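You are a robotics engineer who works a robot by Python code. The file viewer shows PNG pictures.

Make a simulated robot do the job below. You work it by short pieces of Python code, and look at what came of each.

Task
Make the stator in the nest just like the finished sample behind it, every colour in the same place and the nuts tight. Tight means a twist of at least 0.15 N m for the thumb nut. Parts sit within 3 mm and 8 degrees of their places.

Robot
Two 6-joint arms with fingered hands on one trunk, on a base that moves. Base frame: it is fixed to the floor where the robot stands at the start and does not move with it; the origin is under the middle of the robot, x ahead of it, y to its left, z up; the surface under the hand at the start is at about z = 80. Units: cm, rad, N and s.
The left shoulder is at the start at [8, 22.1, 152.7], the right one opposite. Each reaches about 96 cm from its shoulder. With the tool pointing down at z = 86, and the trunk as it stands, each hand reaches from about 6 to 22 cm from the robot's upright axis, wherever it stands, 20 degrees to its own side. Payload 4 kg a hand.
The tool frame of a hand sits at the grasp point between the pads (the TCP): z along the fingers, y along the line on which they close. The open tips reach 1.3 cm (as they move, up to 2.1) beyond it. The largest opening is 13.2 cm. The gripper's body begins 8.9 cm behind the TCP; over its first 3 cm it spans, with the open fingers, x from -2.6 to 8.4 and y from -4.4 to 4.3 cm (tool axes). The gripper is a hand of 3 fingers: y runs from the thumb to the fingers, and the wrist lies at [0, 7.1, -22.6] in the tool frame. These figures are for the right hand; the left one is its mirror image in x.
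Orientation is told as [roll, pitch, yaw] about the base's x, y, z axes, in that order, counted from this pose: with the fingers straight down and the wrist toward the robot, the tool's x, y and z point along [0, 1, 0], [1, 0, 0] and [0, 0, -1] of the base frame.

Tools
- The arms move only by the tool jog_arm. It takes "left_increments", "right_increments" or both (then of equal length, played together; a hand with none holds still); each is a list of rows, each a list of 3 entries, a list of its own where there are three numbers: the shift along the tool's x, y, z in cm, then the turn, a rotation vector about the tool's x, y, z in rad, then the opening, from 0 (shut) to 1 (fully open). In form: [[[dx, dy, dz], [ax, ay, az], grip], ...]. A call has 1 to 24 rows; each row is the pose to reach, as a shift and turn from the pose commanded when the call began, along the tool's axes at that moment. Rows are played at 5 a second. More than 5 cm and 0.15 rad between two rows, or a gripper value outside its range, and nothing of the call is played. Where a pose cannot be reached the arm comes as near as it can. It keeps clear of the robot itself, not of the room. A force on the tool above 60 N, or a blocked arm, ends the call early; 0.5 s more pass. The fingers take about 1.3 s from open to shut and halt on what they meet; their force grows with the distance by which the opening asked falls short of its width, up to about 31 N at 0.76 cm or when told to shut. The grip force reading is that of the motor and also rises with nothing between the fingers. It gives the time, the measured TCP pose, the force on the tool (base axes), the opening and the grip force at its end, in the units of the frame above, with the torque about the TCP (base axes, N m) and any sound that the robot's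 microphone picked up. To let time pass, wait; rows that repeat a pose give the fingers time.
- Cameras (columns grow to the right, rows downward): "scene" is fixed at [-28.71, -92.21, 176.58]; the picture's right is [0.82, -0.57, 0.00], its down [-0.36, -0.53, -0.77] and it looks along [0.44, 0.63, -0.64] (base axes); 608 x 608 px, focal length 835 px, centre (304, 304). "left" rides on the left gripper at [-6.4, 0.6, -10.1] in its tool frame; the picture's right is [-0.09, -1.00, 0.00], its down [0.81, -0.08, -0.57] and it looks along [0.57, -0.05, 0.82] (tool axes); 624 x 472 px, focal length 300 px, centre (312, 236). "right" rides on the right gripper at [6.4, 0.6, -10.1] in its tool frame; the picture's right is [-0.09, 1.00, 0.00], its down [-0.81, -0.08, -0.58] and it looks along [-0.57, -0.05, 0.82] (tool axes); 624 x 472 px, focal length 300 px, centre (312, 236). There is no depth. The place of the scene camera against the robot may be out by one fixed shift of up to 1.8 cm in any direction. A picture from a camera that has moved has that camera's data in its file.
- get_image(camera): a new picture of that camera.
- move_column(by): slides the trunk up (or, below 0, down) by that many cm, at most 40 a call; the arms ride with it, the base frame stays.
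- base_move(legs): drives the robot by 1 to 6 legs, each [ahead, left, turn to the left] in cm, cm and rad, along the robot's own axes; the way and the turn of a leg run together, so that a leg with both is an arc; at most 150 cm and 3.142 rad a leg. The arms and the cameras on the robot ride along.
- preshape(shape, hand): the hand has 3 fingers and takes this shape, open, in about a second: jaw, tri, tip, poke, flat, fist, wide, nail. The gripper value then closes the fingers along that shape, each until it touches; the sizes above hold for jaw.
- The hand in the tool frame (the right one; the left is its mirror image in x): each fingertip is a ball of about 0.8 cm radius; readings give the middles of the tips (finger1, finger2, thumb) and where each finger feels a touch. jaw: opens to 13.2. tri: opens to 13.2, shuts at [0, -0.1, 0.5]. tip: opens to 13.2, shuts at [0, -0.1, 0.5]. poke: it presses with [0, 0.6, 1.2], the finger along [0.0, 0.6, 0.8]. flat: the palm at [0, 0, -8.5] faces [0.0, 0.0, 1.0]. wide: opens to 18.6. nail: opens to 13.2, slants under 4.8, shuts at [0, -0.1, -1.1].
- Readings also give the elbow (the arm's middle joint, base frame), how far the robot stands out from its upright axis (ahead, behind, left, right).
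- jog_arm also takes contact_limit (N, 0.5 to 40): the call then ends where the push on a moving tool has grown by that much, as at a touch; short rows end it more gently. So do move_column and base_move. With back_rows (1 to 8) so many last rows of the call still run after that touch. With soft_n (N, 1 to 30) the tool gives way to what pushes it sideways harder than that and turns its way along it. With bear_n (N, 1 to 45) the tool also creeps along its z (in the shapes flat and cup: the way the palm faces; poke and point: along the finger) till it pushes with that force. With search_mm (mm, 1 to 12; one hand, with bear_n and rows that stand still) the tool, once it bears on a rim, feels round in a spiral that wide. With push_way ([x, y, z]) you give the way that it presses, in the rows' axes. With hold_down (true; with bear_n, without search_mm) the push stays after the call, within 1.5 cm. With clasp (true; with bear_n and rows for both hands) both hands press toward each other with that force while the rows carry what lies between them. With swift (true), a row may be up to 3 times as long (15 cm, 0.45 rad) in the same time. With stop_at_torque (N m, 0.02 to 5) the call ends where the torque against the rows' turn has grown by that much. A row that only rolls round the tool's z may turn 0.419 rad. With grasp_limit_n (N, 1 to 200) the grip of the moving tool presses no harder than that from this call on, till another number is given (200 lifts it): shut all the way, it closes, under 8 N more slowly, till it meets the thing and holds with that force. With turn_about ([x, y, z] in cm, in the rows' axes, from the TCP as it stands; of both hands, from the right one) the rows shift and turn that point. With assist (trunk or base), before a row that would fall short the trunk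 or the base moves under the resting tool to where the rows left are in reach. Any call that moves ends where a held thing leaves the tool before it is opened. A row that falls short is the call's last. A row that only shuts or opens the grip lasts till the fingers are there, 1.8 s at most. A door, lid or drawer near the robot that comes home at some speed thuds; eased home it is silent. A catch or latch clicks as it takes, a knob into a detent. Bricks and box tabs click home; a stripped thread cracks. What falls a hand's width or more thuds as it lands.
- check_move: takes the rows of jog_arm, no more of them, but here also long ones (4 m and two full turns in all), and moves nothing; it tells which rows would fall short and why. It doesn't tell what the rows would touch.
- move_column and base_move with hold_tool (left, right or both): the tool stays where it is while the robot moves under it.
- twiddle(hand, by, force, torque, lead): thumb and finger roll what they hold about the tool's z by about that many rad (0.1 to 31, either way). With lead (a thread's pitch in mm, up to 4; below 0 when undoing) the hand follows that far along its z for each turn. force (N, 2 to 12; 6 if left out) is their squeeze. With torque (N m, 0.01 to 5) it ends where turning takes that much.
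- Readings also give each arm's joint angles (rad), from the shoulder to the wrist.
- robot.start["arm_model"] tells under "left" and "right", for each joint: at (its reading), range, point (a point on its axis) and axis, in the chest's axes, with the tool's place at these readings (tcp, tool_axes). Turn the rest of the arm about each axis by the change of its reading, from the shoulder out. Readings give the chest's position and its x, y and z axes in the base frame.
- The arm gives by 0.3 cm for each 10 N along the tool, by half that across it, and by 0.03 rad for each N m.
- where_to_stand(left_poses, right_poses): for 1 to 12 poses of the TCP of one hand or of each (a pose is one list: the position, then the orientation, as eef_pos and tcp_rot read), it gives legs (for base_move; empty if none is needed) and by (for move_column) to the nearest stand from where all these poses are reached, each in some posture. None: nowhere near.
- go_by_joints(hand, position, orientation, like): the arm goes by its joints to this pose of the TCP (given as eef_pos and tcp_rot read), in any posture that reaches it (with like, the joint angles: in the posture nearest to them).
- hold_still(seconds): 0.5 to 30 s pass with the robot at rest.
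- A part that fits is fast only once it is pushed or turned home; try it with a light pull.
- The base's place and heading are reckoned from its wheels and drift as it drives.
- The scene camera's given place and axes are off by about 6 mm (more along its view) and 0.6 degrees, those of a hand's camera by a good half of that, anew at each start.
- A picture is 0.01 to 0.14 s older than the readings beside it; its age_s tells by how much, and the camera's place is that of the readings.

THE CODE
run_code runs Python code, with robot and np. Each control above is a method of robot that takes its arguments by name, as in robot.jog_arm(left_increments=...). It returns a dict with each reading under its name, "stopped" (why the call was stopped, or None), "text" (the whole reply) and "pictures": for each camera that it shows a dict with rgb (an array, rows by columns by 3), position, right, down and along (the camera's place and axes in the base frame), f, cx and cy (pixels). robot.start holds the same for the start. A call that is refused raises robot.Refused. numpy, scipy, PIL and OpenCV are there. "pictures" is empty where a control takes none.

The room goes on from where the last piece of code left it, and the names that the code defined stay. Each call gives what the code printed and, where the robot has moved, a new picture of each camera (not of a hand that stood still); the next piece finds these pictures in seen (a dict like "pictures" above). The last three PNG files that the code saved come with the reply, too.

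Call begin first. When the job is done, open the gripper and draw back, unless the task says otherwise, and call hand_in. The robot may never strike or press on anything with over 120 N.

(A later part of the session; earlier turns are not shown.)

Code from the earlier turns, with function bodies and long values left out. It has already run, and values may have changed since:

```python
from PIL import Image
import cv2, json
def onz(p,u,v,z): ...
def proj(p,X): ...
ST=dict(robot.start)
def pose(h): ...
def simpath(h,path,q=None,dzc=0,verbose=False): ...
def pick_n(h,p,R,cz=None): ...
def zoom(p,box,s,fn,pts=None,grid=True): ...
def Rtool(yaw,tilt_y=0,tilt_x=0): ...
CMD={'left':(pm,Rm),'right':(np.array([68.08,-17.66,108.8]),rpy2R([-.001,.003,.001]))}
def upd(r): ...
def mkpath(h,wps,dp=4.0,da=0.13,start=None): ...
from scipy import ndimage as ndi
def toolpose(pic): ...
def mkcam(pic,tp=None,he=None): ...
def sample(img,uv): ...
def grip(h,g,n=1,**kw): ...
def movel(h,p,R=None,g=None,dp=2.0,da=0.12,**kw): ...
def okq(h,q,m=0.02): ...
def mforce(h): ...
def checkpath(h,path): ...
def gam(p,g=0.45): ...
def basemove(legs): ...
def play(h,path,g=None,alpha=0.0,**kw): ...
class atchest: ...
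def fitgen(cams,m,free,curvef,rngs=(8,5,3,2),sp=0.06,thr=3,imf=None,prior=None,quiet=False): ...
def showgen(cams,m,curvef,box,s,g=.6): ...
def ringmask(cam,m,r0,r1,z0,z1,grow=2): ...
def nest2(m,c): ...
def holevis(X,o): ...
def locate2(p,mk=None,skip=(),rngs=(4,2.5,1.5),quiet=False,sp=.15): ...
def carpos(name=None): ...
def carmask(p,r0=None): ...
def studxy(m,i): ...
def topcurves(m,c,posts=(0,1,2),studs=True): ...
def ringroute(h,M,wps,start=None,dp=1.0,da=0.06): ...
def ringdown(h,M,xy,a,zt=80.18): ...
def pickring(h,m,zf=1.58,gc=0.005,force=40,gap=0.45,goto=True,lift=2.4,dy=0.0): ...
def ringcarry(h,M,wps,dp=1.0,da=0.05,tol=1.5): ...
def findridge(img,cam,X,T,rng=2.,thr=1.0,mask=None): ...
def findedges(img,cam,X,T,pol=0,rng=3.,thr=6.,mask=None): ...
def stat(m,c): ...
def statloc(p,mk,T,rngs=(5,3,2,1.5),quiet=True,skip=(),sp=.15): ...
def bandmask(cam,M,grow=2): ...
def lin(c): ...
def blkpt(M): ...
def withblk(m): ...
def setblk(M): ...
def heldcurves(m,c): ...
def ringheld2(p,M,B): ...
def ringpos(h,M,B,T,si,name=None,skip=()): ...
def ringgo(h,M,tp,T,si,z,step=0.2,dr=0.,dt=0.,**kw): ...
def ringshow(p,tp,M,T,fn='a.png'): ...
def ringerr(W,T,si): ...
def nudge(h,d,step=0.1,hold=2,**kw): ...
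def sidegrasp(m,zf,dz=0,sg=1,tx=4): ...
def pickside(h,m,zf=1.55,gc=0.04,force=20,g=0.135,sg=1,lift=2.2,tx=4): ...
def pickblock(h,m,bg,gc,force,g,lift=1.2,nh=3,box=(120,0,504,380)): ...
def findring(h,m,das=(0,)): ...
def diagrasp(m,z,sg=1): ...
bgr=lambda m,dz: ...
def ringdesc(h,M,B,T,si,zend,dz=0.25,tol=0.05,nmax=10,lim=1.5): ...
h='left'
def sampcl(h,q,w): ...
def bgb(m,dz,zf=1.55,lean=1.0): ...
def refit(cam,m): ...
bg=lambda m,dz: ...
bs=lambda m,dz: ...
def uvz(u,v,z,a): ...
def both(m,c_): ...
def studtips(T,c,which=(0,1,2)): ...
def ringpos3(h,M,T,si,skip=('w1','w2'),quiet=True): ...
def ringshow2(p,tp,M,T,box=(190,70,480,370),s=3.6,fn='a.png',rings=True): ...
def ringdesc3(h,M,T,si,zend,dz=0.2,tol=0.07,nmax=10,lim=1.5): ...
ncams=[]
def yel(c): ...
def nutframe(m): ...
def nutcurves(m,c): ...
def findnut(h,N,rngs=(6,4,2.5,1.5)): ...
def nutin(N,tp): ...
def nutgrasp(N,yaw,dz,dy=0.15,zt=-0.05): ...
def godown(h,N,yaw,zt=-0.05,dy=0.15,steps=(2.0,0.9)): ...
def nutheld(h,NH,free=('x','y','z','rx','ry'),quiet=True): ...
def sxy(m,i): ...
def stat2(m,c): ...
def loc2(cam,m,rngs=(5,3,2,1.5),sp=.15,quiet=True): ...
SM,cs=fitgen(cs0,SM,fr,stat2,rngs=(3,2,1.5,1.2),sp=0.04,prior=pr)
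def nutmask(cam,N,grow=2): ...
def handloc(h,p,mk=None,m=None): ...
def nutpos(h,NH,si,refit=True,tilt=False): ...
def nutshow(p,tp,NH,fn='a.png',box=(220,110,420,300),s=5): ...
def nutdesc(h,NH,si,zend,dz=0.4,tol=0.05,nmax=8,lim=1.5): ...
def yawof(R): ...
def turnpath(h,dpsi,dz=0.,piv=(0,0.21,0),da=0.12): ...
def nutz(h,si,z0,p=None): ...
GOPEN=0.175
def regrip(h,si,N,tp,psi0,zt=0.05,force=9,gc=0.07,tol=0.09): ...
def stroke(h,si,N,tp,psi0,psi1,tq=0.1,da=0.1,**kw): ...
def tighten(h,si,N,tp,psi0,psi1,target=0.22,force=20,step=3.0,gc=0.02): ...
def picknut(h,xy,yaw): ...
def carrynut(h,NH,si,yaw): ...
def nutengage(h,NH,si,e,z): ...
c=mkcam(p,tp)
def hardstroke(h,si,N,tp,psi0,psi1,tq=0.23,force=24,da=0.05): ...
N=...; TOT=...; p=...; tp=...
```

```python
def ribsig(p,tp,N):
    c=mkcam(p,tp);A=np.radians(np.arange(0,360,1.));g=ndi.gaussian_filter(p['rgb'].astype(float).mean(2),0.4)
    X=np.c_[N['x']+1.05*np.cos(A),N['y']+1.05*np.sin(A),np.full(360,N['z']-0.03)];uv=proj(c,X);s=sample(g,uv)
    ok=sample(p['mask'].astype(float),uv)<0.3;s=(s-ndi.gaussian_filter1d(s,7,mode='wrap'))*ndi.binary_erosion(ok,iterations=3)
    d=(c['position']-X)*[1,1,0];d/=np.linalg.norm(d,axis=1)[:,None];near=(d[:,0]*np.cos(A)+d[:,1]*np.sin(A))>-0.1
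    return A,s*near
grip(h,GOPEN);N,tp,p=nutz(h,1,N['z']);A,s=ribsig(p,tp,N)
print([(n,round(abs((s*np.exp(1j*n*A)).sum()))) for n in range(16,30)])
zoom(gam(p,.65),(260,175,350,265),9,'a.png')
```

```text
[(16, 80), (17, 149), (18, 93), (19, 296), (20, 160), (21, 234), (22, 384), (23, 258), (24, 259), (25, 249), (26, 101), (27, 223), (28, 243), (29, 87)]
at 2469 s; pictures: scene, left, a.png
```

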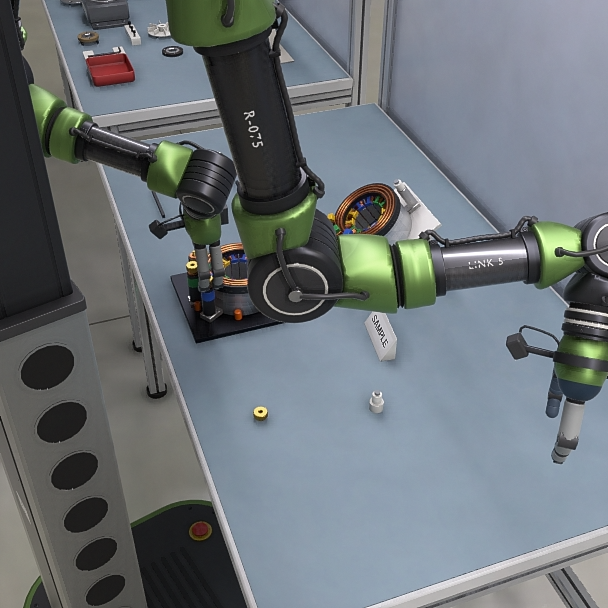

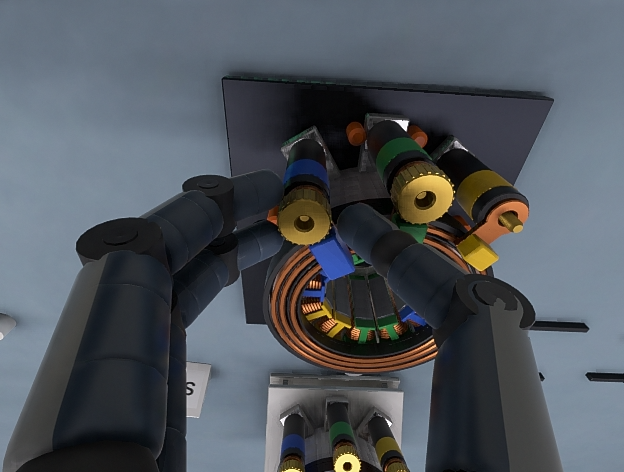

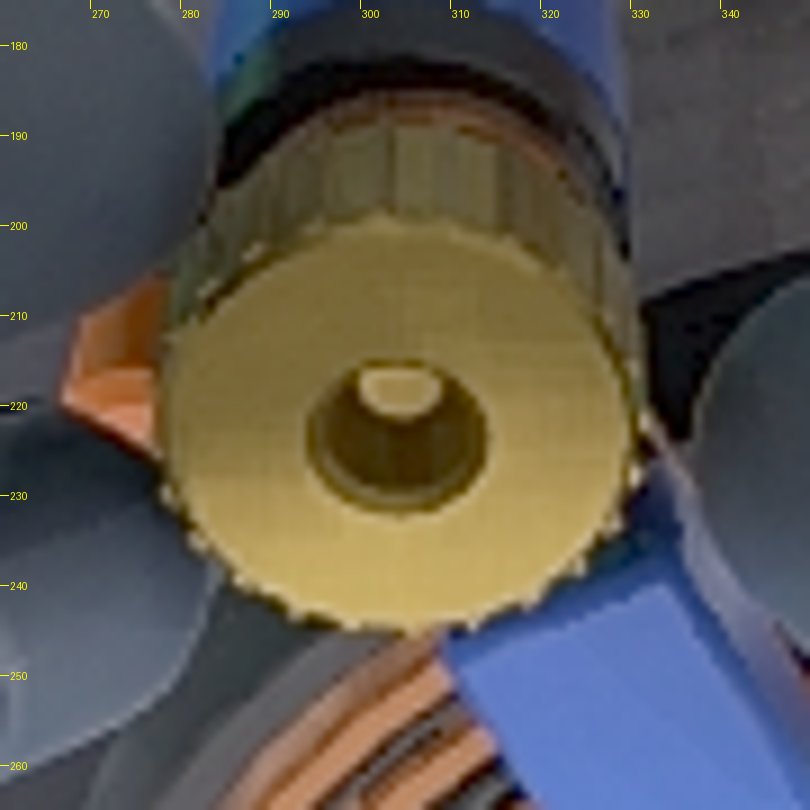

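```python
def strip(p,tp,N,a0,a1):
    c=mkcam(p,tp);c['mask']=p['mask']
    N2,_=fitgen([c],N,['x','y'],lambda m,c:{k:v for k,v in nutcurves(m,c).items() if k=='hole'},rngs=(2,1.5),sp=1e-3,quiet=True)
    A=np.radians(np.arange(a0,a1,.25));rr=np.linspace(.9,1.2,28);im=gam(p,.6)['rgb'].astype(np.float32)
    X=np.stack([N2['x']+rr[:,None]*np.cos(A),N2['y']+rr[:,None]*np.sin(A),np.full((28,len(A)),N2['z']-.02)],-1);uv=proj(c,X.reshape(-1,3)).reshape(28,len(A),2).astype(np.float32)
    return np.clip(cv2.remap(im,uv[...,0]-.5,uv[...,1]-.5,cv2.INTER_CUBIC),0,255).astype(np.uint8)
def steptrack(h,si,N,tp,psi0,psi1,force=40,step=3.,target=0.26):
    N,tp,p,e=regrip(h,si,N,tp,psi0,force=force,gc=0.0,zt=0.0);grip(h,0.0,n=2);print('gf',ST[h+'_grip_force'],ST[h+'_fingertips'])
    a=psi0;ims=[];log=[]
    for k in range(int(abs(psi1-psi0)/step)+1):
        if k: r=play(h,turnpath(h,-step,0,da=0.06),stop_at_torque=0.3)
        log.append(ST[h+'_moment'][2]);N,tp,p=nutz(h,si,N['z']);ims+=[strip(p,tp,N,a-180,a+180),np.zeros((3,1440,3),np.uint8)]
        if log[-1]>target: break
    print('Mz',log,'gf',ST[h+'_grip_force'],ST[h+'_fingertips'],'F',ST[h+'_wrist_force'])
    im=np.vstack(ims);Image.fromarray(im).resize((1440,im.shape[0]*2)).save('a.png');return N,tp,log
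N,tp,log=steptrack(h,1,N,tp,-76,-106)
```

```text
gf 22.3 [[-1.21, 1.14, 0.44], [1.15, 1.28, 0.44], [-0.03, -1.45, 0.35]]
Mz [-0.02, 0.07, 0.19, 0.15, 0.1, 0.16, 0.19, 0.28] gf 30.9 [[-1.21, 1.14, 0.44], [1.21, 1.09, 0.35], [-0.03, -1.45, 0.35]] F [2.4, 2.3, 0.3]
at 2479 s; pictures: scene, left, a.png
```

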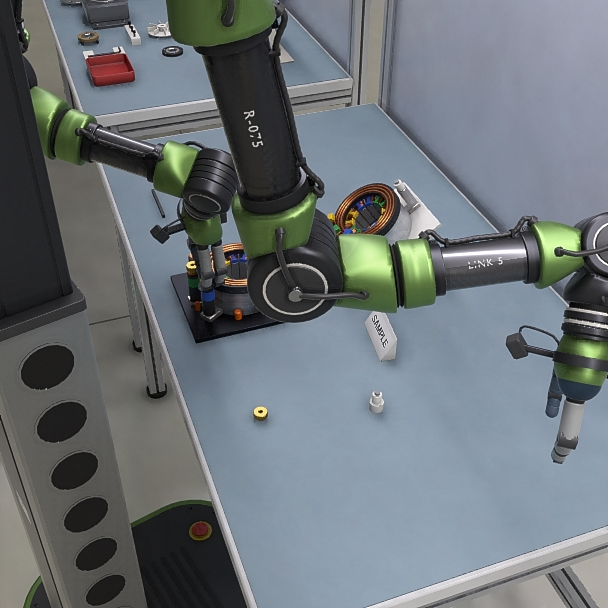

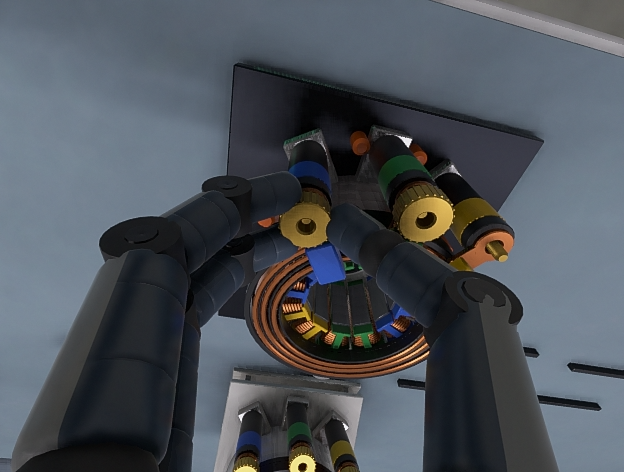

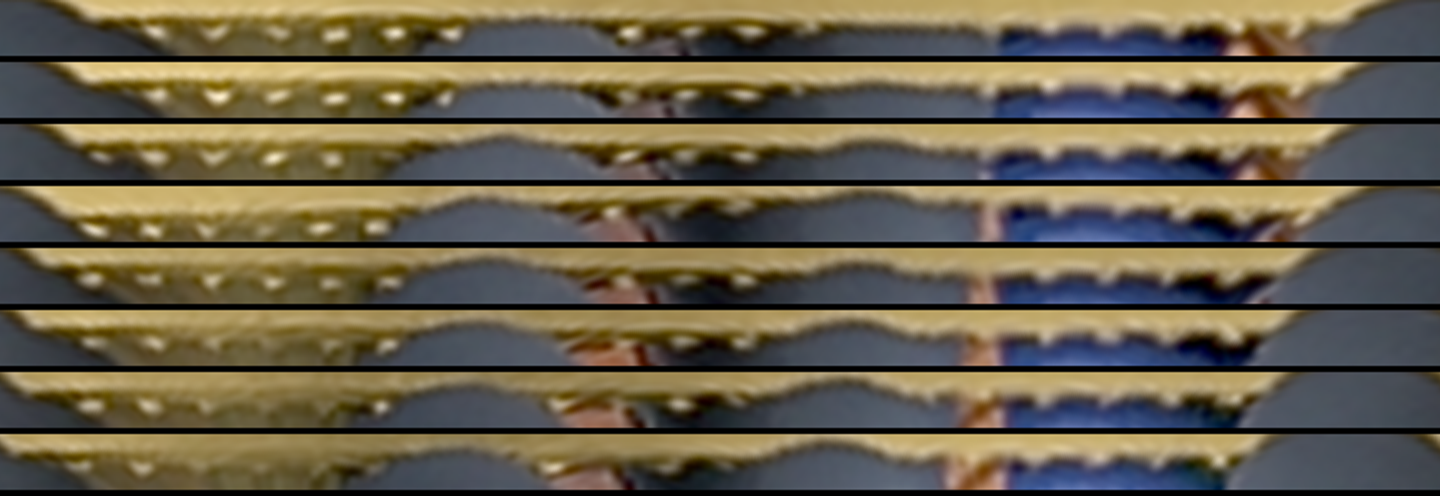

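```python
grip(h,GOPEN,n=2);r=movel(h,CMD[h][0]+[0,0,3],dp=0.5,contact_limit=4);SM['nuts']=(0,1)
X=onz(ncams[1],262,357,81.35);print(X)
for yaw in(-130,-150,-170,170):
    P=np.r_[X[:2],81.6];R=Rtool(yaw);q=pick_n(h,P,R)
    path=mkpath(h,[(np.r_[CMD[h][0][:2],93.],CMD[h][1]),(np.r_[P[:2],93.],R),(P,R)],2.5,0.14)
    print(yaw,q,okq(h,q),simpath(h,path)[0],checkpath(h,path)[:160])
S=sxy(SM,2)
for yaw in(-141,-160,-170,-176,-180): print(yaw,pick_n(h,S+[0,0,89.8],Rtool(yaw)))
```

```text
[ 16.145 -15.088  81.35 ]
-130 [-1.43   0.087  1.07  -0.495 -1.657 -0.749] True False every row is in reach
-150 [-1.467  0.026  1.143 -0.624 -1.514 -0.997] True True every row is in reach
-170 [-1.486 -0.041  1.217 -0.716 -1.33  -1.242] True True every row is in reach
170 [-1.48  -0.107  1.285 -0.764 -1.108 -1.5  ] True True every row is in reach
-141 [-0.273 -0.65   1.914 -0.702 -0.95  -1.853]
-160 [-0.112 -0.688  1.927 -0.491 -0.659 -2.372]
-170 [ 0.005 -0.697  1.93  -0.214 -0.556 -2.824]
-176 None
-180 [ 0.13  -0.698  1.93   0.155 -0.546  2.914]
at 2482 s; pictures: scene, left
```

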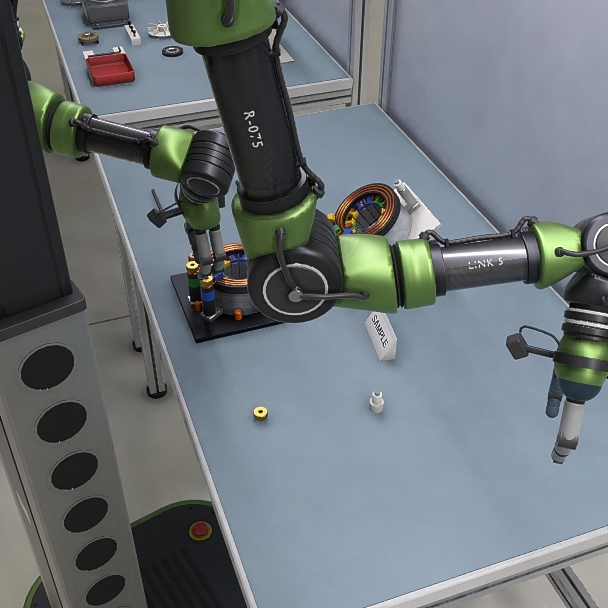

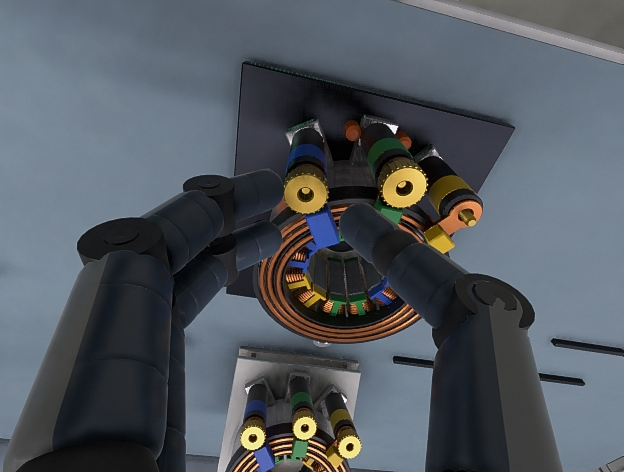

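```python
NH,b=picknut(h,(16.15,-15.1),-150)
with atchest(1.5,5.8,None):
    for yaw in(-141,-160,-176): print(yaw,pick_n(h,S+[0,0,89.8],Rtool(yaw)))
```

```text
{'table': np.float64(4.6), 'wall': np.float64(54.6), 'sample': np.float64(18.9), 'nest': np.float64(2.3), 'body': np.float64(9.5)}
nut at 16.26195674078431 -15.77286271768098
  nut in tool [-0.05  0.2   0.84]
  nut in tool [ 0.01  0.23 -0.01]
w 1.52 gf 9.0 [[-0.75, 1.0, 0.52], [0.9, 1.01, 0.51], [-0.05, -0.81, 0.39]] [[-1.21, 1.36, 0.56], [1.23, 1.49, 0.49], [0.08, -1.54, 0.26]]
t 2492.9 nut in hand 0.28 0.04 0.04 tilt 1.8 0.9 w 1.52 gf 9.0
t 2494.2 nut in hand 0.32 0.03 0.04 tilt 1.3 0.7 w 1.46 gf 6.4
t 2497.2 nut in hand 0.32 -0.01 0.04 tilt 1.8 -0.6 w 1.33 gf 6.3
t 2498.4 nut in hand 0.32 -0.01 0.03 tilt 1.2 -0.1 w 1.33 gf 6.2
-141 [-0.744 -0.613  1.902 -0.727 -1.266 -1.492]
-160 [-0.68  -0.668  1.922 -0.72  -0.989 -1.78 ]
-176 [-0.552 -0.703  1.934 -0.598 -0.73  -2.163]
at 2498 s; pictures: scene, left, a.png
```

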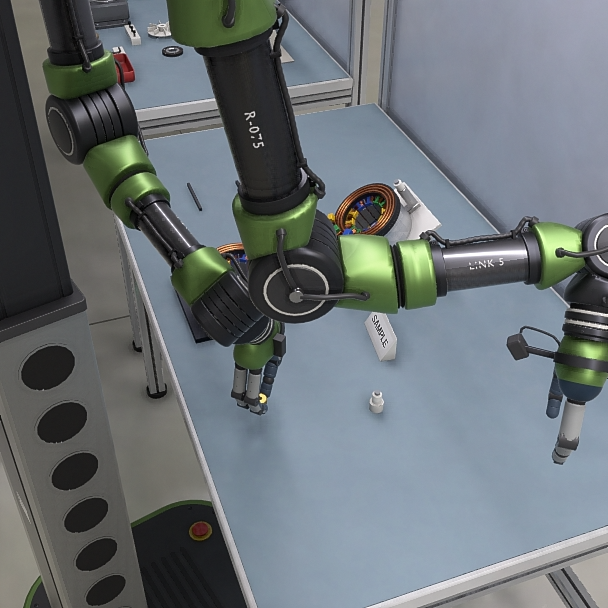

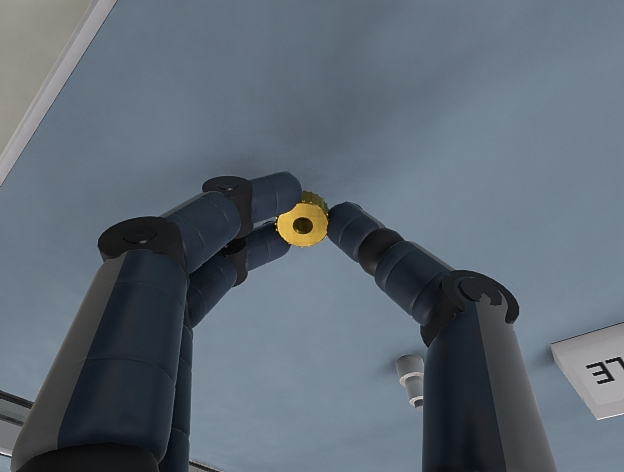

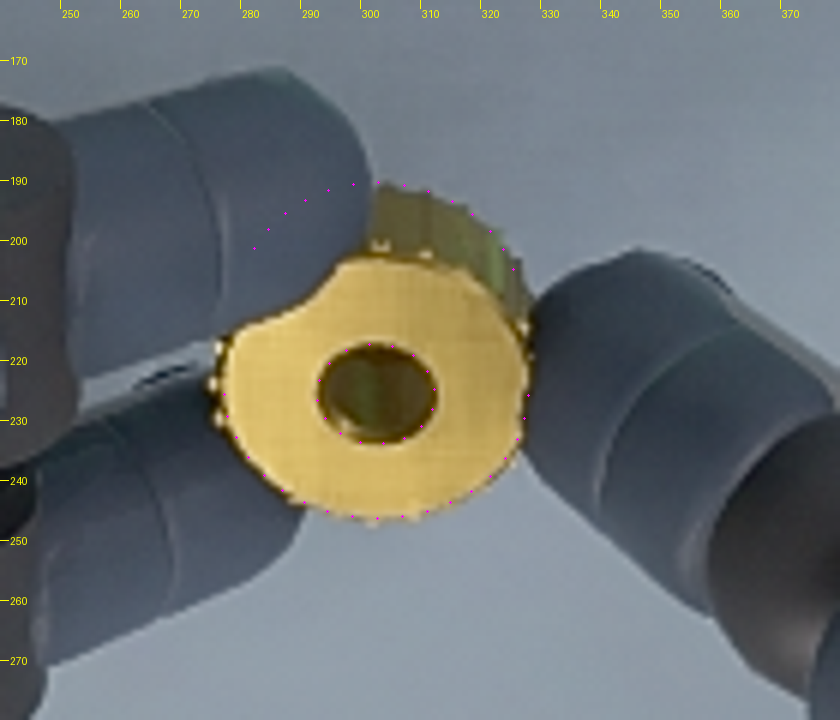

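```python
basemove([[1.5,5.8,0]]);NH,vc=nutheld(h,NH)
NH=carrynut(h,NH,2,-146)
NH.update(rx=-0.005,ry=-0.015)
NH,p,tp,e,z=nutpos(h,NH,2);print(tp[0]-toolpose(p)[0]);nutshow(p,tp,NH,box=(180,90,420,330),s=4)
```

```text
[] [0.51, -0.34, -0.009] [  0.38  -0.66 158.37] None
left [ 0.296 -0.046 -0.219  0.071 -0.166 -0.158]
right [ 0.155 -0.11  -0.106 -0.084  0.131 -0.042]
t 2500.3 nut in hand 0.32 -0.03 0.03 tilt 2.7 0.2 w 1.33 gf 5.9
t 2507.6 nut in hand 0.32 -0.04 0.04 tilt 3.1 0.9 w 1.33 gf 6.5
t 2507.6 in hand 0.31 -0.02 | err [0.309 0.157] bottom z 90.30 tilt [0.5 0.3] F [0.3, 0.4, -0.6] w 1.33
[ 0.104  0.066 -0.1  ]
at 2508 s; pictures: scene, right, left, a.png
```

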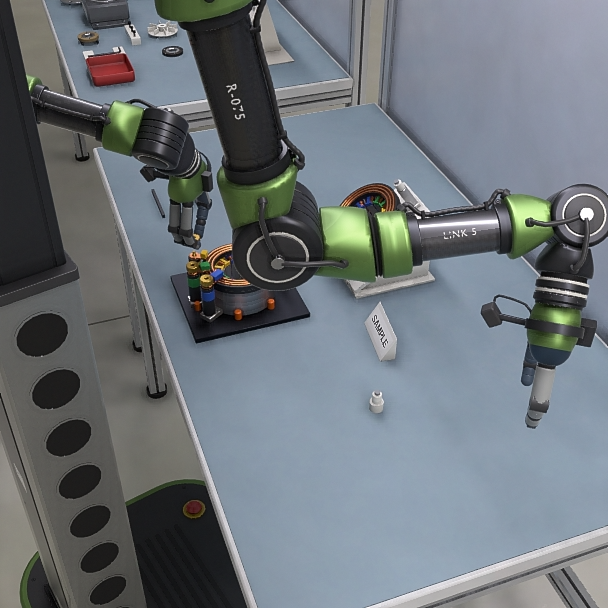

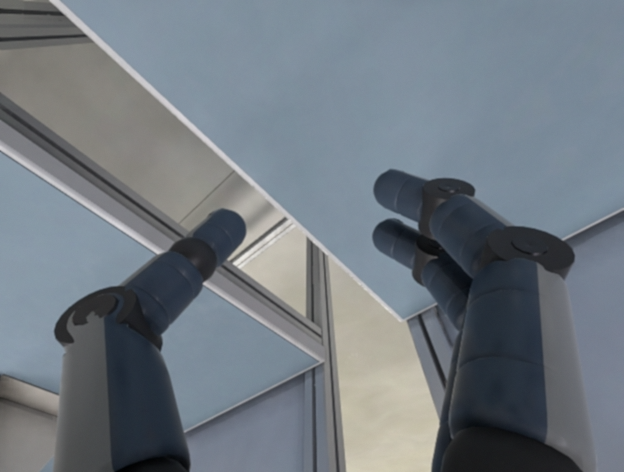

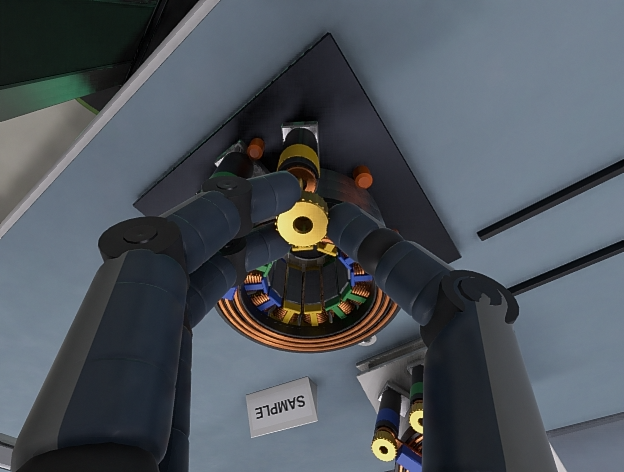

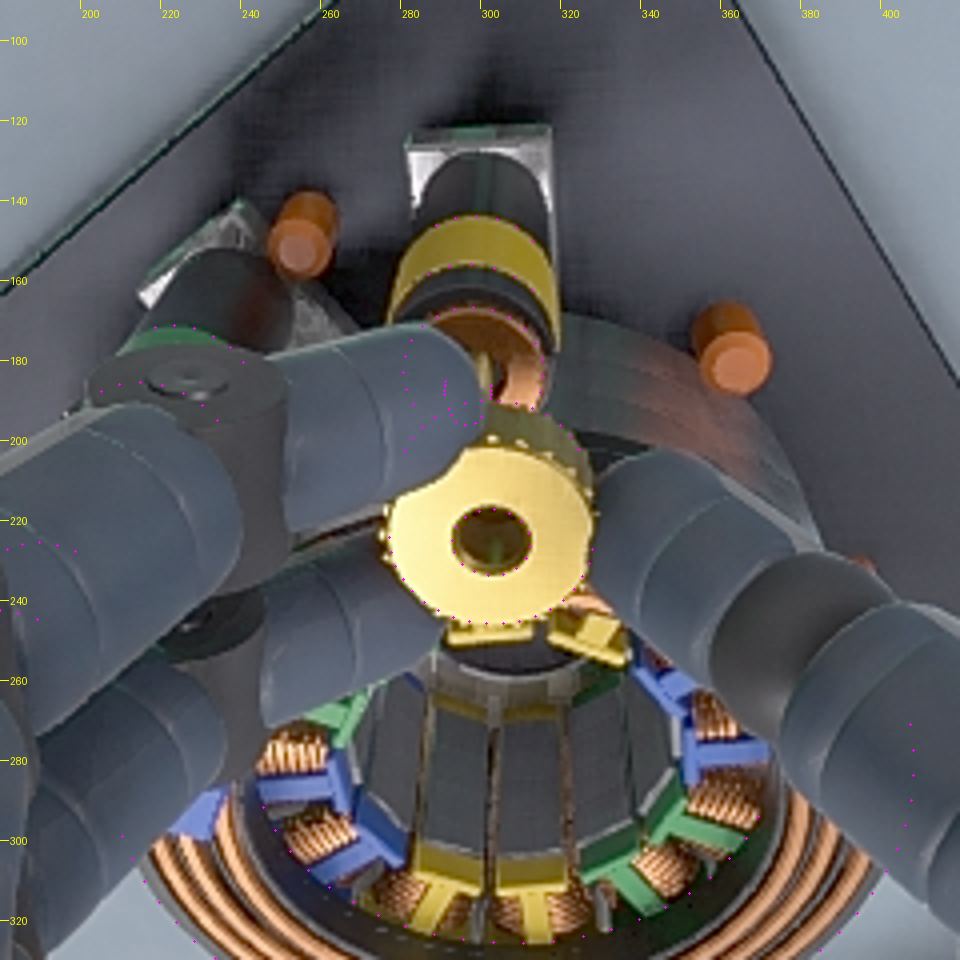

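```python
NH.update(rx=0.005,ry=-0.003)
NH,p,tp,e,z=nutdesc(h,NH,2,89.3,dz=0.4)
assert np.linalg.norm(e)<0.1
NH,p,tp,e,z=nutengage(h,NH,2,e,z);nutshow(p,tp,NH)
N,tp,p=nutz(h,2,90.1);print(N['z'],nutin(N,tp).round(2))
```

```text
t 2507.6 in hand 0.31 -0.02 | err [0.327 0.157] bottom z 90.30 tilt [-0.4  0.4] F [0.3, 0.4, -0.6] w 1.33
t 2509.7 in hand 0.31 -0.02 | err [0.033 0.018] bottom z 89.99 tilt [-0.1  0.7] F [-0.1, -0.3, -0.3] w 1.33
t 2511.4 in hand 0.31 -0.02 | err [-0.106  0.056] bottom z 89.65 tilt [-0.1  0.6] F [0.0, 0.1, -0.9] w 1.32
t 2512.8 in hand 0.31 -0.02 | err [-0.005 -0.054] bottom z 89.29 tilt [-0.1  0.6] F [0.1, -0.9, 0.0] w 1.32
t 2513.6 in hand 0.31 -0.02 | err [-0.005 -0.061] bottom z 89.29 tilt [-0.1  0.6] F [0.2, -0.5, -1.3] w 1.32
t 2514.4 in hand 0.31 -0.02 | err [-0.01  -0.058] bottom z 89.29 tilt [-0.1  0.6] F [0.8, 0.2, -0.4] w 1.32
t 2515.2 in hand 0.31 -0.02 | err [0.055 0.074] bottom z 89.35 tilt [-0.1  0.6] F [-0.1, 0.2, -0.8] w 1.32
t 2516.0 in hand 0.31 -0.02 | err [0.052 0.073] bottom z 89.35 tilt [-0.1  0.6] F [0.5, 0.2, -0.2] w 1.32
t 2516.8 in hand 0.31 -0.02 | err [-0.016  0.016] bottom z 89.22 tilt [-0.2  0.5] F [0.1, -1.0, 0.2] w 1.32
t 2519.5 in hand 0.31 -0.02 | err [ 0.013 -0.057] bottom z 88.95 tilt [-0.2  0.6] F [-0.1, -0.6, -0.8] w 1.32
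t 2522.0 in hand 0.32 -0.00 | err [-0.021  0.029] bottom z 88.69 tilt [-0.2  0.6] F [0.3, -1.8, -0.6] w 1.32
[ 0.17 -1.9  -0.23] [0.02, 0.0, -0.02] [[-0.82, 0.89, 0.5], [0.83, 1.04, 0.52], [0.08, -0.69, 0.34]]
90.13712923865809 [0.05 0.32 0.03]
at 2523 s; pictures: scene, left, a.png
```

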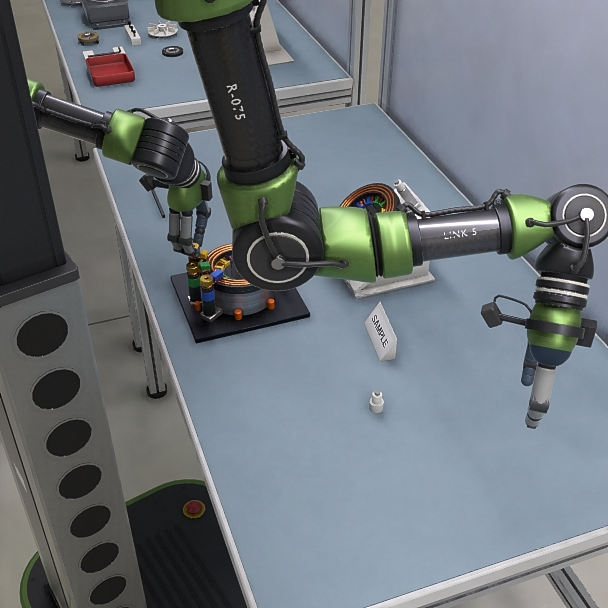

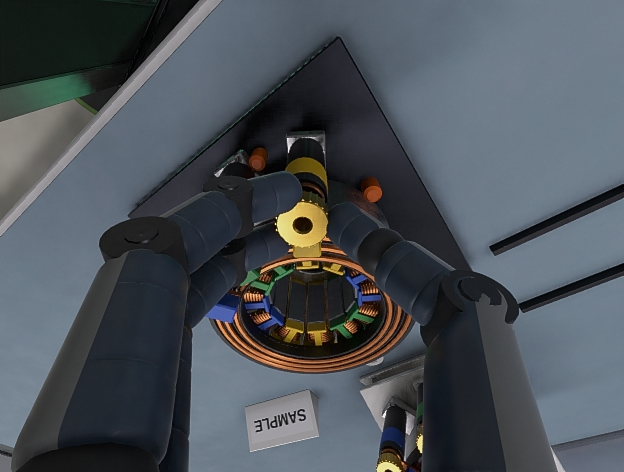

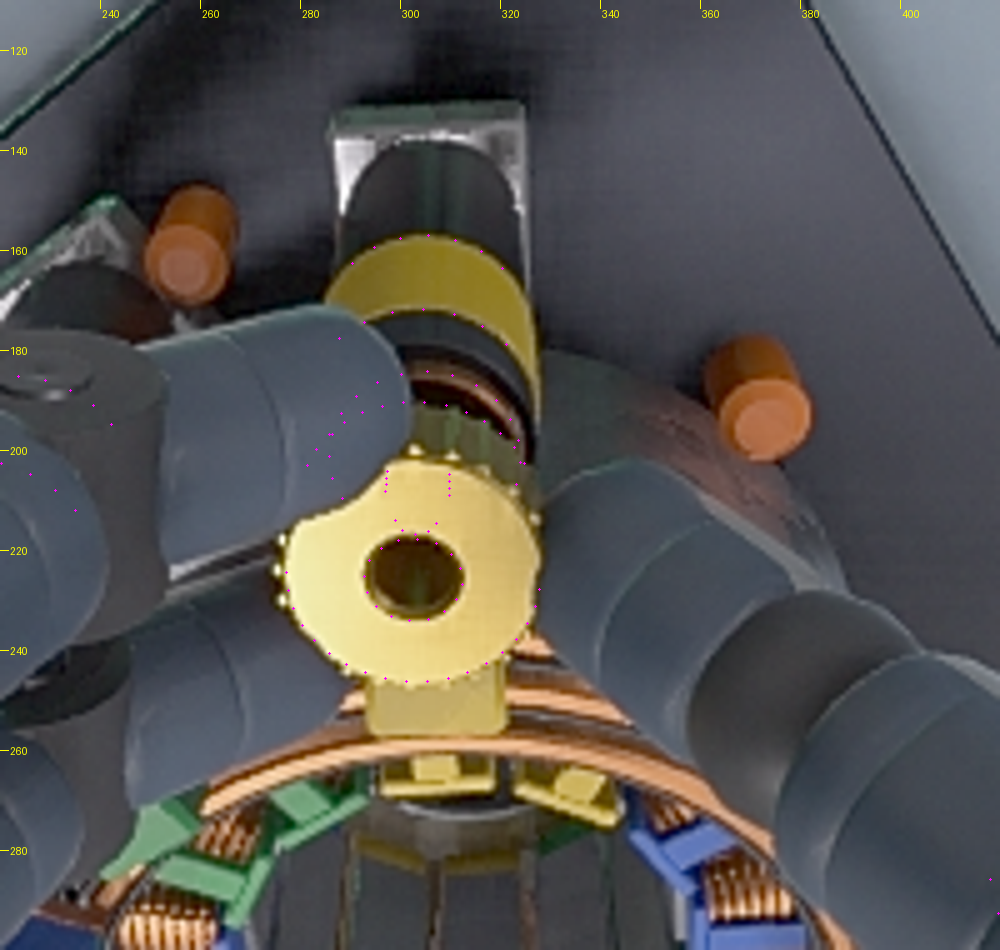

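```python
r=nudge(h,np.array([0,-0.03,-0.15]),step=0.03,contact_limit=2.5,hold=2);r=upd(robot.hold_still(seconds=1));print(mforce(h));N,tp,p=nutz(h,2,N['z']);print(N['z'],nutin(N,tp).round(2))
r=play(h,turnpath(h,-30,-0.02,piv=(0.03,0.3,0),da=0.06),stop_at_torque=0.1);TOT=30
N,tp,p=nutz(h,2,N['z']);print(N['z'],ST[h+'_wrist_force'])
for k in range(6):
    N,tp,p,r,t_=stroke(h,2,N,tp,-140,-178,tol=0.11);TOT+=t_
    if r['stopped']: break
print(TOT);c=mkcam(p,tp);showgen([c],{},lambda m,c_:{**stat2(SM,c_),**nutcurves(N,c_)},(200,110,420,310),4.5,.65)[0].save('a.png')
```

```text
>> ["stopped in row 5 (left hand): the force on the tool changed by as much as was asked; the commanded pose now lies on the row's line, as far along as the tool got"]
  stop/dev: stopped in row 5 (left hand): the force on the tool changed by as much as was asked; the commanded pose now lies on the row's line, as far along as the tool got [ 0.093  0.144  0.056 -0.264  0.085  0.043]
[ 0.78 -0.7  -1.78]
90.04514121385289 [-0.01  0.31  0.01]
90.04019850196758 [-1.2, -2.4, 0.9]
t 2534.4 top 90.02 e [0.07 0.01 0.01] turned 38 F [1.1, 1.4, 0.3] [1.1, 0.5, 0.5] M [0.01, 0.03, 0.02] gf 8.9 
t 2541.0 top 90.03 e [-0.05 -0.05 -0.01] turned 38 F [0.9, 1.6, -0.3] [1.4, 0.6, -0.1] M [0.03, 0.01, 0.04] gf 9.5 
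t 2547.9 top 90.02 e [ 0.03 -0.08  0.05] turned 38 F [1.2, 2.0, 0.4] [1.9, 2.2, 1.0] M [-0.01, -0.01, 0.0] gf 9.2 
t 2554.1 top 90.00 e [-0.06 -0.06  0.02] turned 38 F [0.4, 0.5, 0.3] [0.8, 2.9, -0.2] M [0.02, 0.04, 0.02] gf 9.0 
t 2560.3 top 90.00 e [-0.1  -0.05  0.04] turned 38 F [1.3, 0.7, -0.6] [2.2, 1.8, -0.2] M [0.03, 0.02, 0.03] gf 9.1 
t 2566.5 top 89.99 e [ 0.01  0.03 -0.03] turned 38 F [-1.3, 0.2, 0.4] [-1.2, 1.1, -0.2] M [0.01, 0.01, 0.03] gf 6.7 
257.92261090304146
at 2566 s; pictures: scene, left, a.png
```

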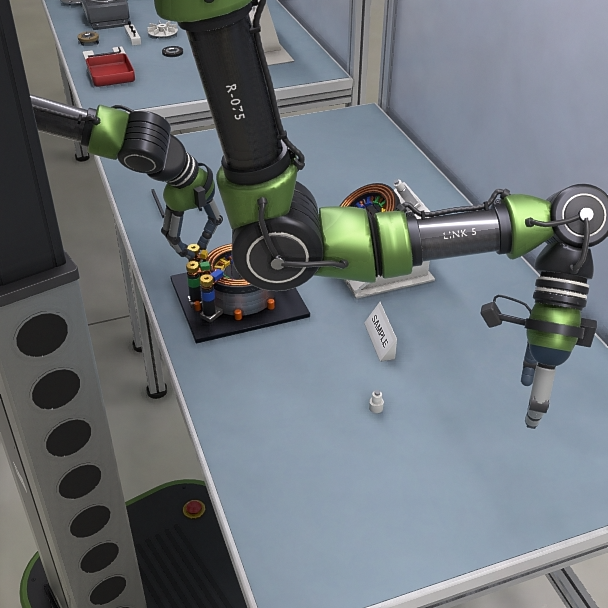

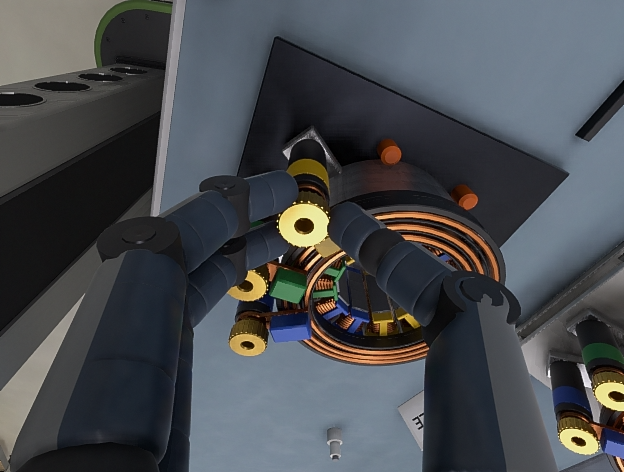

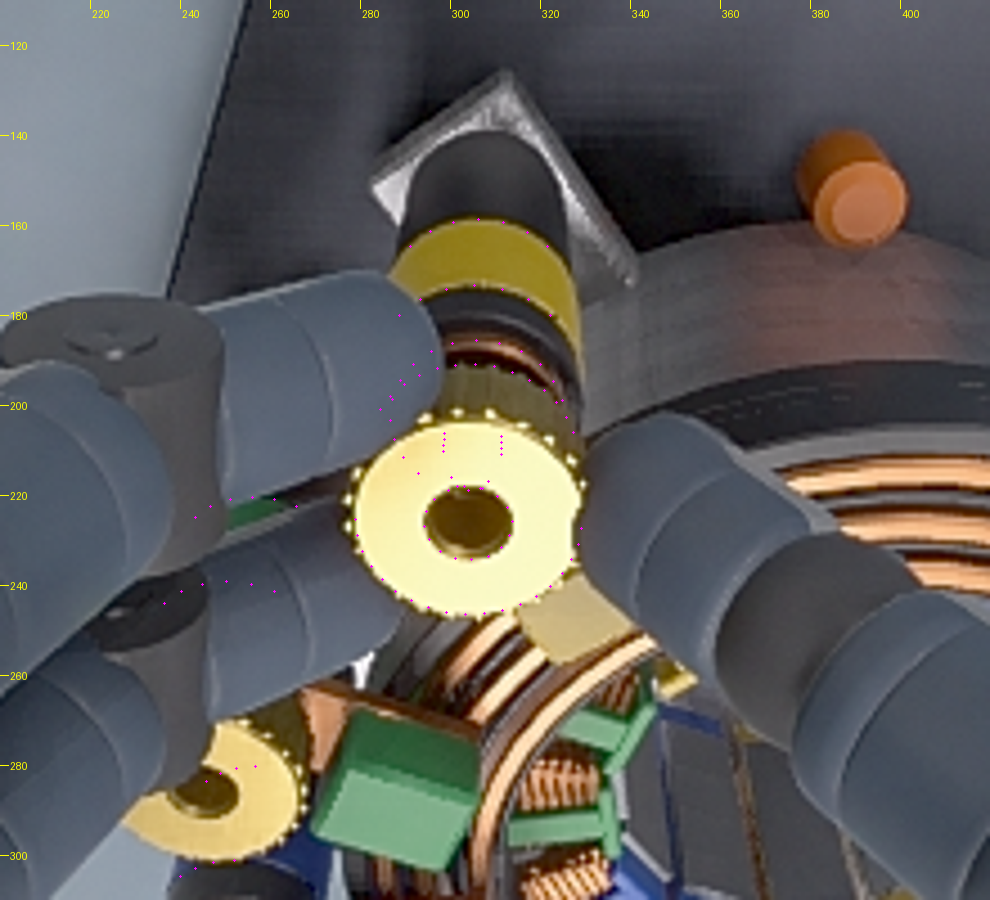

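```python
for k in range(19):
    N,tp,p,r,t_=stroke(h,2,N,tp,-141,-177,tol=0.11);TOT+=t_
    if r['stopped']: break
print(TOT)
```

```text
t 2572.3 top 89.98 e [ 0.   -0.03 -0.  ] turned 36 F [0.6, -0.5, -0.9] [-0.3, -0.5, -2.5] M [0.0, 0.01, 0.03] gf 8.7 
t 2578.4 top 89.97 e [ 0.07 -0.04  0.03] turned 36 F [0.7, -1.4, 0.1] [0.2, -0.6, 0.7] M [0.02, 0.03, 0.03] gf 8.8 
t 2585.1 top 89.95 e [-0.04 -0.05 -0.01] turned 36 F [0.8, 1.0, -0.1] [0.4, -0.1, 0.4] M [-0.03, 0.03, 0.03] gf 8.9 
t 2591.4 top 89.93 e [0.02 0.01 0.02] turned 36 F [1.0, 1.1, -0.1] [1.4, 0.6, 0.5] M [0.02, 0.01, 0.02] gf 9.3 
t 2597.4 top 89.95 e [-0.01 -0.   -0.08] turned 36 F [0.8, 1.2, 0.7] [0.9, 1.1, -2.4] M [0.0, -0.03, 0.01] gf 9.1 
t 2603.6 top 89.93 e [ 0.05 -0.02  0.07] turned 36 F [0.1, 0.0, -0.4] [1.7, 1.4, 0.0] M [-0.01, 0.01, 0.04] gf 8.8 
t 2609.5 top 89.93 e [-0.04 -0.03  0.08] turned 36 F [0.6, 0.1, 0.8] [0.2, 0.7, 0.9] M [0.01, -0.01, 0.03] gf 6.2 
t 2615.4 top 89.92 e [-0.05 -0.01  0.01] turned 36 F [0.9, 0.8, 0.1] [1.2, 1.1, -0.2] M [0.04, -0.05, 0.01] gf 8.4 
t 2621.6 top 89.89 e [-0.    0.04 -0.02] turned 36 F [-1.6, -0.4, 0.2] [-0.4, -1.3, -0.5] M [0.01, -0.03, 0.03] gf 9.3 
t 2627.9 top 89.90 e [-0.07 -0.08  0.1 ] turned 36 F [0.4, -0.4, -0.4] [-0.4, 0.3, 0.3] M [0.02, 0.01, 0.03] gf 8.7 
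t 2634.3 top 89.86 e [-0.05  0.   -0.05] turned 36 F [1.0, -0.2, -0.7] [-0.3, -1.8, 0.0] M [-0.06, 0.02, 0.05] gf 9.2 
t 2640.0 top 89.87 e [0.02 0.04 0.1 ] turned 36 F [-0.2, -0.2, 0.6] [2.4, 1.1, -0.2] M [-0.02, 0.0, 0.03] gf 9.1 
t 2646.0 top 89.87 e [-0.05 -0.05  0.02] turned 36 F [0.6, 0.9, 0.3] [0.6, -1.1, -0.4] M [0.02, 0.03, 0.03] gf 9.2 
t 2652.0 top 89.87 e [0.02 0.05 0.07] turned 36 F [-1.5, 0.4, 0.7] [0.2, 2.9, 0.0] M [0.01, -0.03, 0.04] gf 8.5 
t 2657.8 top 89.85 e [0.01 0.01 0.02] turned 36 F [-0.1, -0.4, -0.4] [2.4, 1.4, -0.6] M [0.01, -0.02, 0.04] gf 9.4 
t 2664.2 top 89.83 e [ 0.03 -0.04  0.04] turned 36 F [0.8, 0.2, 0.5] [1.0, -0.6, 0.3] M [0.0, -0.01, 0.06] gf 6.9 
t 2670.2 top 89.84 e [0.02 0.04 0.07] turned 36 F [-0.2, -0.6, 0.5] [0.9, 2.1, -0.3] M [-0.03, -0.01, 0.04] gf 7.2 
t 2675.9 top 89.83 e [-0.06  0.02  0.07] turned 36 F [0.8, 1.1, 0.3] [0.5, -1.4, 0.2] M [0.02, 0.03, 0.03] gf 9.2 
t 2681.7 top 89.82 e [-0.01 -0.04  0.08] turned 36 F [1.2, 0.5, 0.1] [1.5, 2.0, 0.0] M [0.03, 0.0, 0.02] gf 8.9 
940.2007533448261
at 2682 s; pictures: scene, left
```

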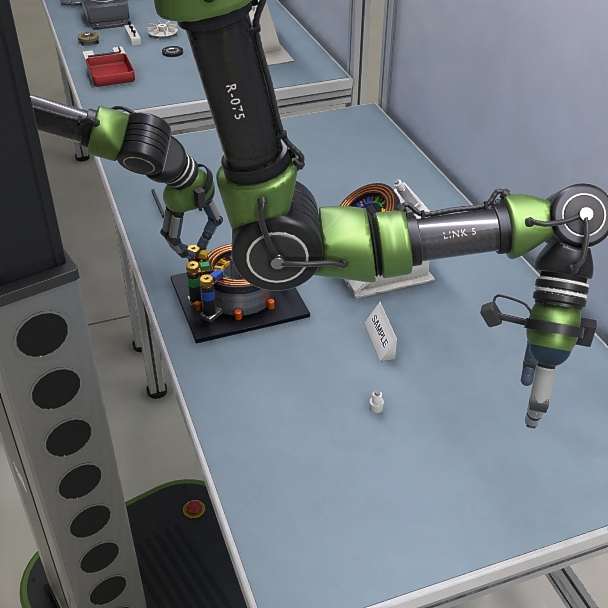

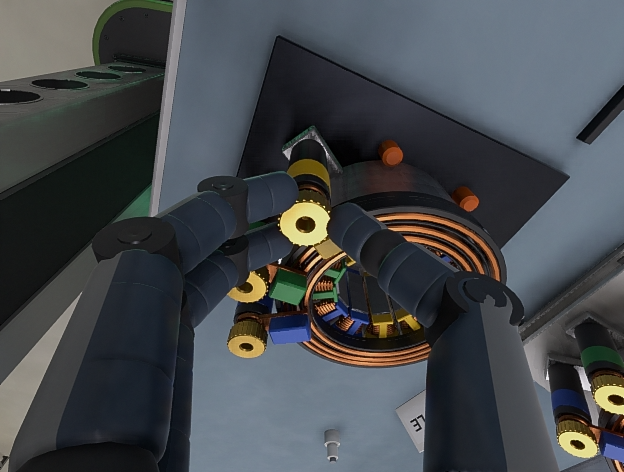

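```python
for k in range(18):
    N,tp,p,r,t_=stroke(h,2,N,tp,-141,-175,tol=0.11);TOT+=t_
    if r['stopped'] or ST[h+'_moment'][2]>0.09: break
print(TOT)
```

```text
t 2687.6 top 89.80 e [-0.05 -0.03  0.07] turned 34 F [0.7, 1.3, 0.7] [0.0, 0.6, -0.8] M [0.01, 0.02, 0.06] gf 8.6 
t 2693.3 top 89.80 e [-0.01 -0.05  0.06] turned 34 F [0.0, 0.3, 0.6] [-2.4, 0.8, 0.2] M [0.02, 0.01, 0.01] gf 9.5 
t 2699.0 top 89.79 e [-0.02  0.01 -0.03] turned 34 F [-0.1, 0.8, -0.4] [2.1, 1.6, -0.3] M [0.0, 0.0, 0.0] gf 8.9 
t 2704.9 top 89.78 e [-0.02 -0.04  0.05] turned 34 F [0.9, 1.7, -0.5] [-0.8, 0.8, -0.5] M [0.03, 0.05, 0.01] gf 8.8 
t 2711.8 top 89.75 e [ 0.05  0.03 -0.03] turned 34 F [-0.4, 0.3, -0.2] [1.8, 2.5, 0.3] M [0.02, 0.0, -0.04] gf 8.7 
t 2717.3 top 89.75 e [ 0.01  0.01 -0.01] turned 34 F [1.2, -0.1, 0.0] [2.0, 0.0, 0.7] M [0.03, -0.01, -0.02] gf 9.3 
t 2722.9 top 89.76 e [-0.02 -0.06  0.02] turned 34 F [0.6, 0.6, 0.2] [2.2, 1.6, -0.5] M [0.01, 0.02, 0.02] gf 8.9 
t 2729.8 top 89.75 e [-0.08 -0.07 -0.  ] turned 34 F [0.5, -0.8, 0.4] [-0.4, -1.5, 0.7] M [-0.02, 0.03, 0.01] gf 9.1 
t 2735.7 top 89.74 e [0.   0.02 0.11] turned 34 F [-0.6, 0.5, -0.5] [0.1, -0.5, -1.3] M [0.0, 0.04, 0.03] gf 9.1 
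t 2741.9 top 89.73 e [-0.04 -0.08 -0.03] turned 34 F [0.7, 0.8, -0.6] [0.5, 2.7, 0.9] M [0.02, 0.02, 0.05] gf 8.9 
t 2748.0 top 89.73 e [-0.01 -0.03 -0.  ] turned 34 F [0.2, -0.3, -0.3] [-1.1, 0.2, 0.4] M [0.04, -0.03, 0.01] gf 6.1 
t 2753.6 top 89.72 e [-0.01 -0.03  0.05] turned 34 F [0.6, -0.1, 0.7] [-1.4, 1.8, -0.2] M [-0.02, -0.01, 0.03] gf 6.0 
t 2759.6 top 89.71 e [ 0.01 -0.02  0.03] turned 34 F [1.7, 1.3, -0.2] [1.8, -1.8, -0.3] M [-0.03, -0.01, 0.06] gf 9.1 
t 2765.4 top 89.72 e [-0.01 -0.02  0.  ] turned 34 F [1.3, 0.4, -0.1] [2.1, 0.8, 0.3] M [0.01, 0.01, 0.03] gf 9.1 
t 2771.1 top 89.70 e [-0.02 -0.01 -0.06] turned 34 F [0.0, -0.3, 0.0] [0.7, -2.2, 0.2] M [0.04, 0.01, 0.04] gf 6.5 
t 2776.9 top 89.68 e [-0.07  0.06  0.08] turned 34 F [0.3, -0.4, 1.0] [-0.8, 0.5, 0.6] M [0.0, 0.01, 0.01] gf 9.3 
t 2782.6 top 89.66 e [ 0.09 -0.03  0.04] turned 34 F [0.3, 0.5, -0.1] [-0.3, 3.2, 0.3] M [0.01, 0.02, 0.04] gf 8.9 
t 2788.8 top 89.66 e [-0.   -0.05  0.03] turned 34 F [0.5, -0.1, -0.1] [0.4, 2.6, -0.1] M [0.01, 0.0, 0.01] gf 9.2 
1550.6299882772048
at 2789 s; pictures: scene
```

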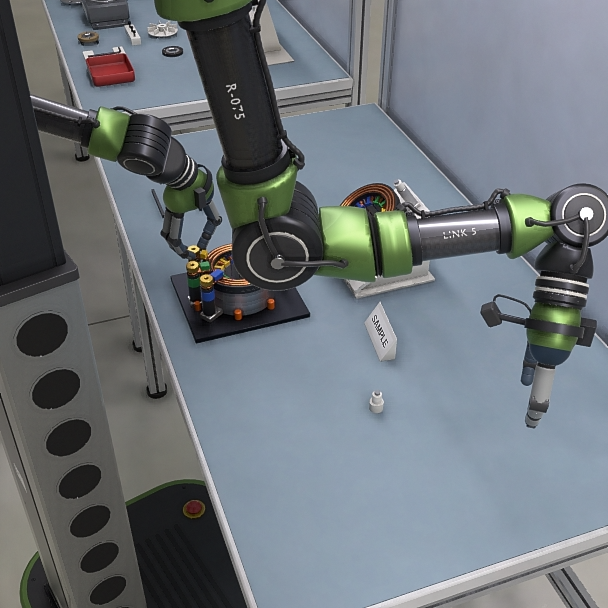

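```python
for k in range(8):
    N,tp,p,st,t_,ms=hardstroke(h,2,N,tp,-142,-173,tq=0.22,force=26);TOT+=t_
    if st or np.mean(ms)>0.155: break
print(TOT)
```

```text
t 2797.2 top 89.66 turned 31 F [0.6, -1.7, 0.2] Mz [0.03] gf 25.9 25.8  [[-0.79, 0.92, 0.53], [0.72, 0.87, 0.51], [0.05, -0.82, 0.28]]
t 2805.5 top 89.63 turned 31 F [2.8, -3.0, 0.6] Mz [0.07] gf 25.8 26.3  [[-0.86, 0.96, 0.39], [0.82, 1.05, 0.5], [-0.04, -0.72, 0.31]]
t 2813.7 top 89.67 turned 31 F [1.0, 0.4, 1.0] Mz [0.1] gf 25.6 25.6  [[-0.75, 0.71, 0.39], [0.96, 0.99, 0.51], [0.08, -0.88, 0.25]]
t 2823.5 top 89.66 turned 31 F [-1.4, -0.8, -0.4] Mz [0.13, 0.19, 0.15, 0.17] gf 18.1 25.9  [[-0.77, 0.93, 0.52], [0.76, 0.84, 0.4], [-0.05, -0.88, 0.28]]
1673.7013226713057
at 2823 s; pictures: scene, left
```

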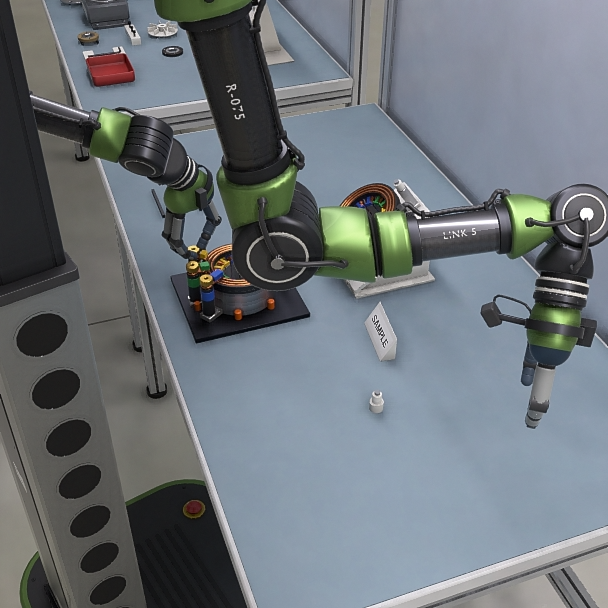

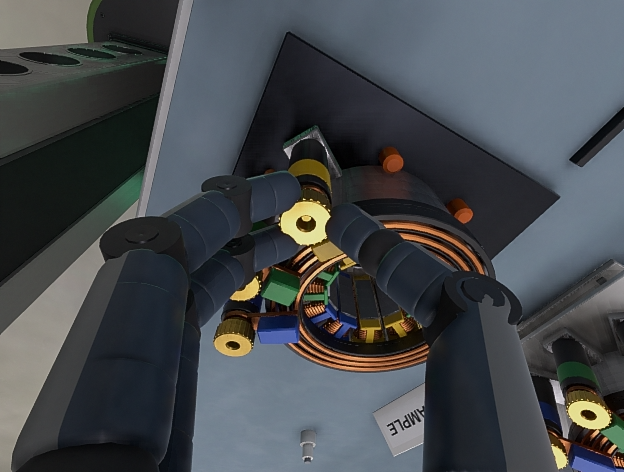

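```python
N,tp,log=steptrack(h,2,N,tp,-142,-172,target=0.26)
ms=[]
for i in range(4): r=upd(robot.hold_still(seconds=0.5));ms.append(ST[h+'_moment'][2])
print(ms)
```

```text
gf 30.8 [[-1.19, 1.14, 0.49], [1.22, 1.32, 0.29], [-0.01, -1.43, 0.17]]
Mz [0.0, 0.08, 0.15, 0.11, 0.13, 0.15, 0.15, 0.16, 0.19, 0.18, 0.18] gf 31.2 [[-1.2, 1.28, 0.44], [1.19, 1.17, 0.37], [-0.01, -1.43, 0.17]] F [0.9, -3.4, 0.1]
[0.21, 0.16, 0.2, 0.2]
at 2838 s; pictures: scene, a.png
```

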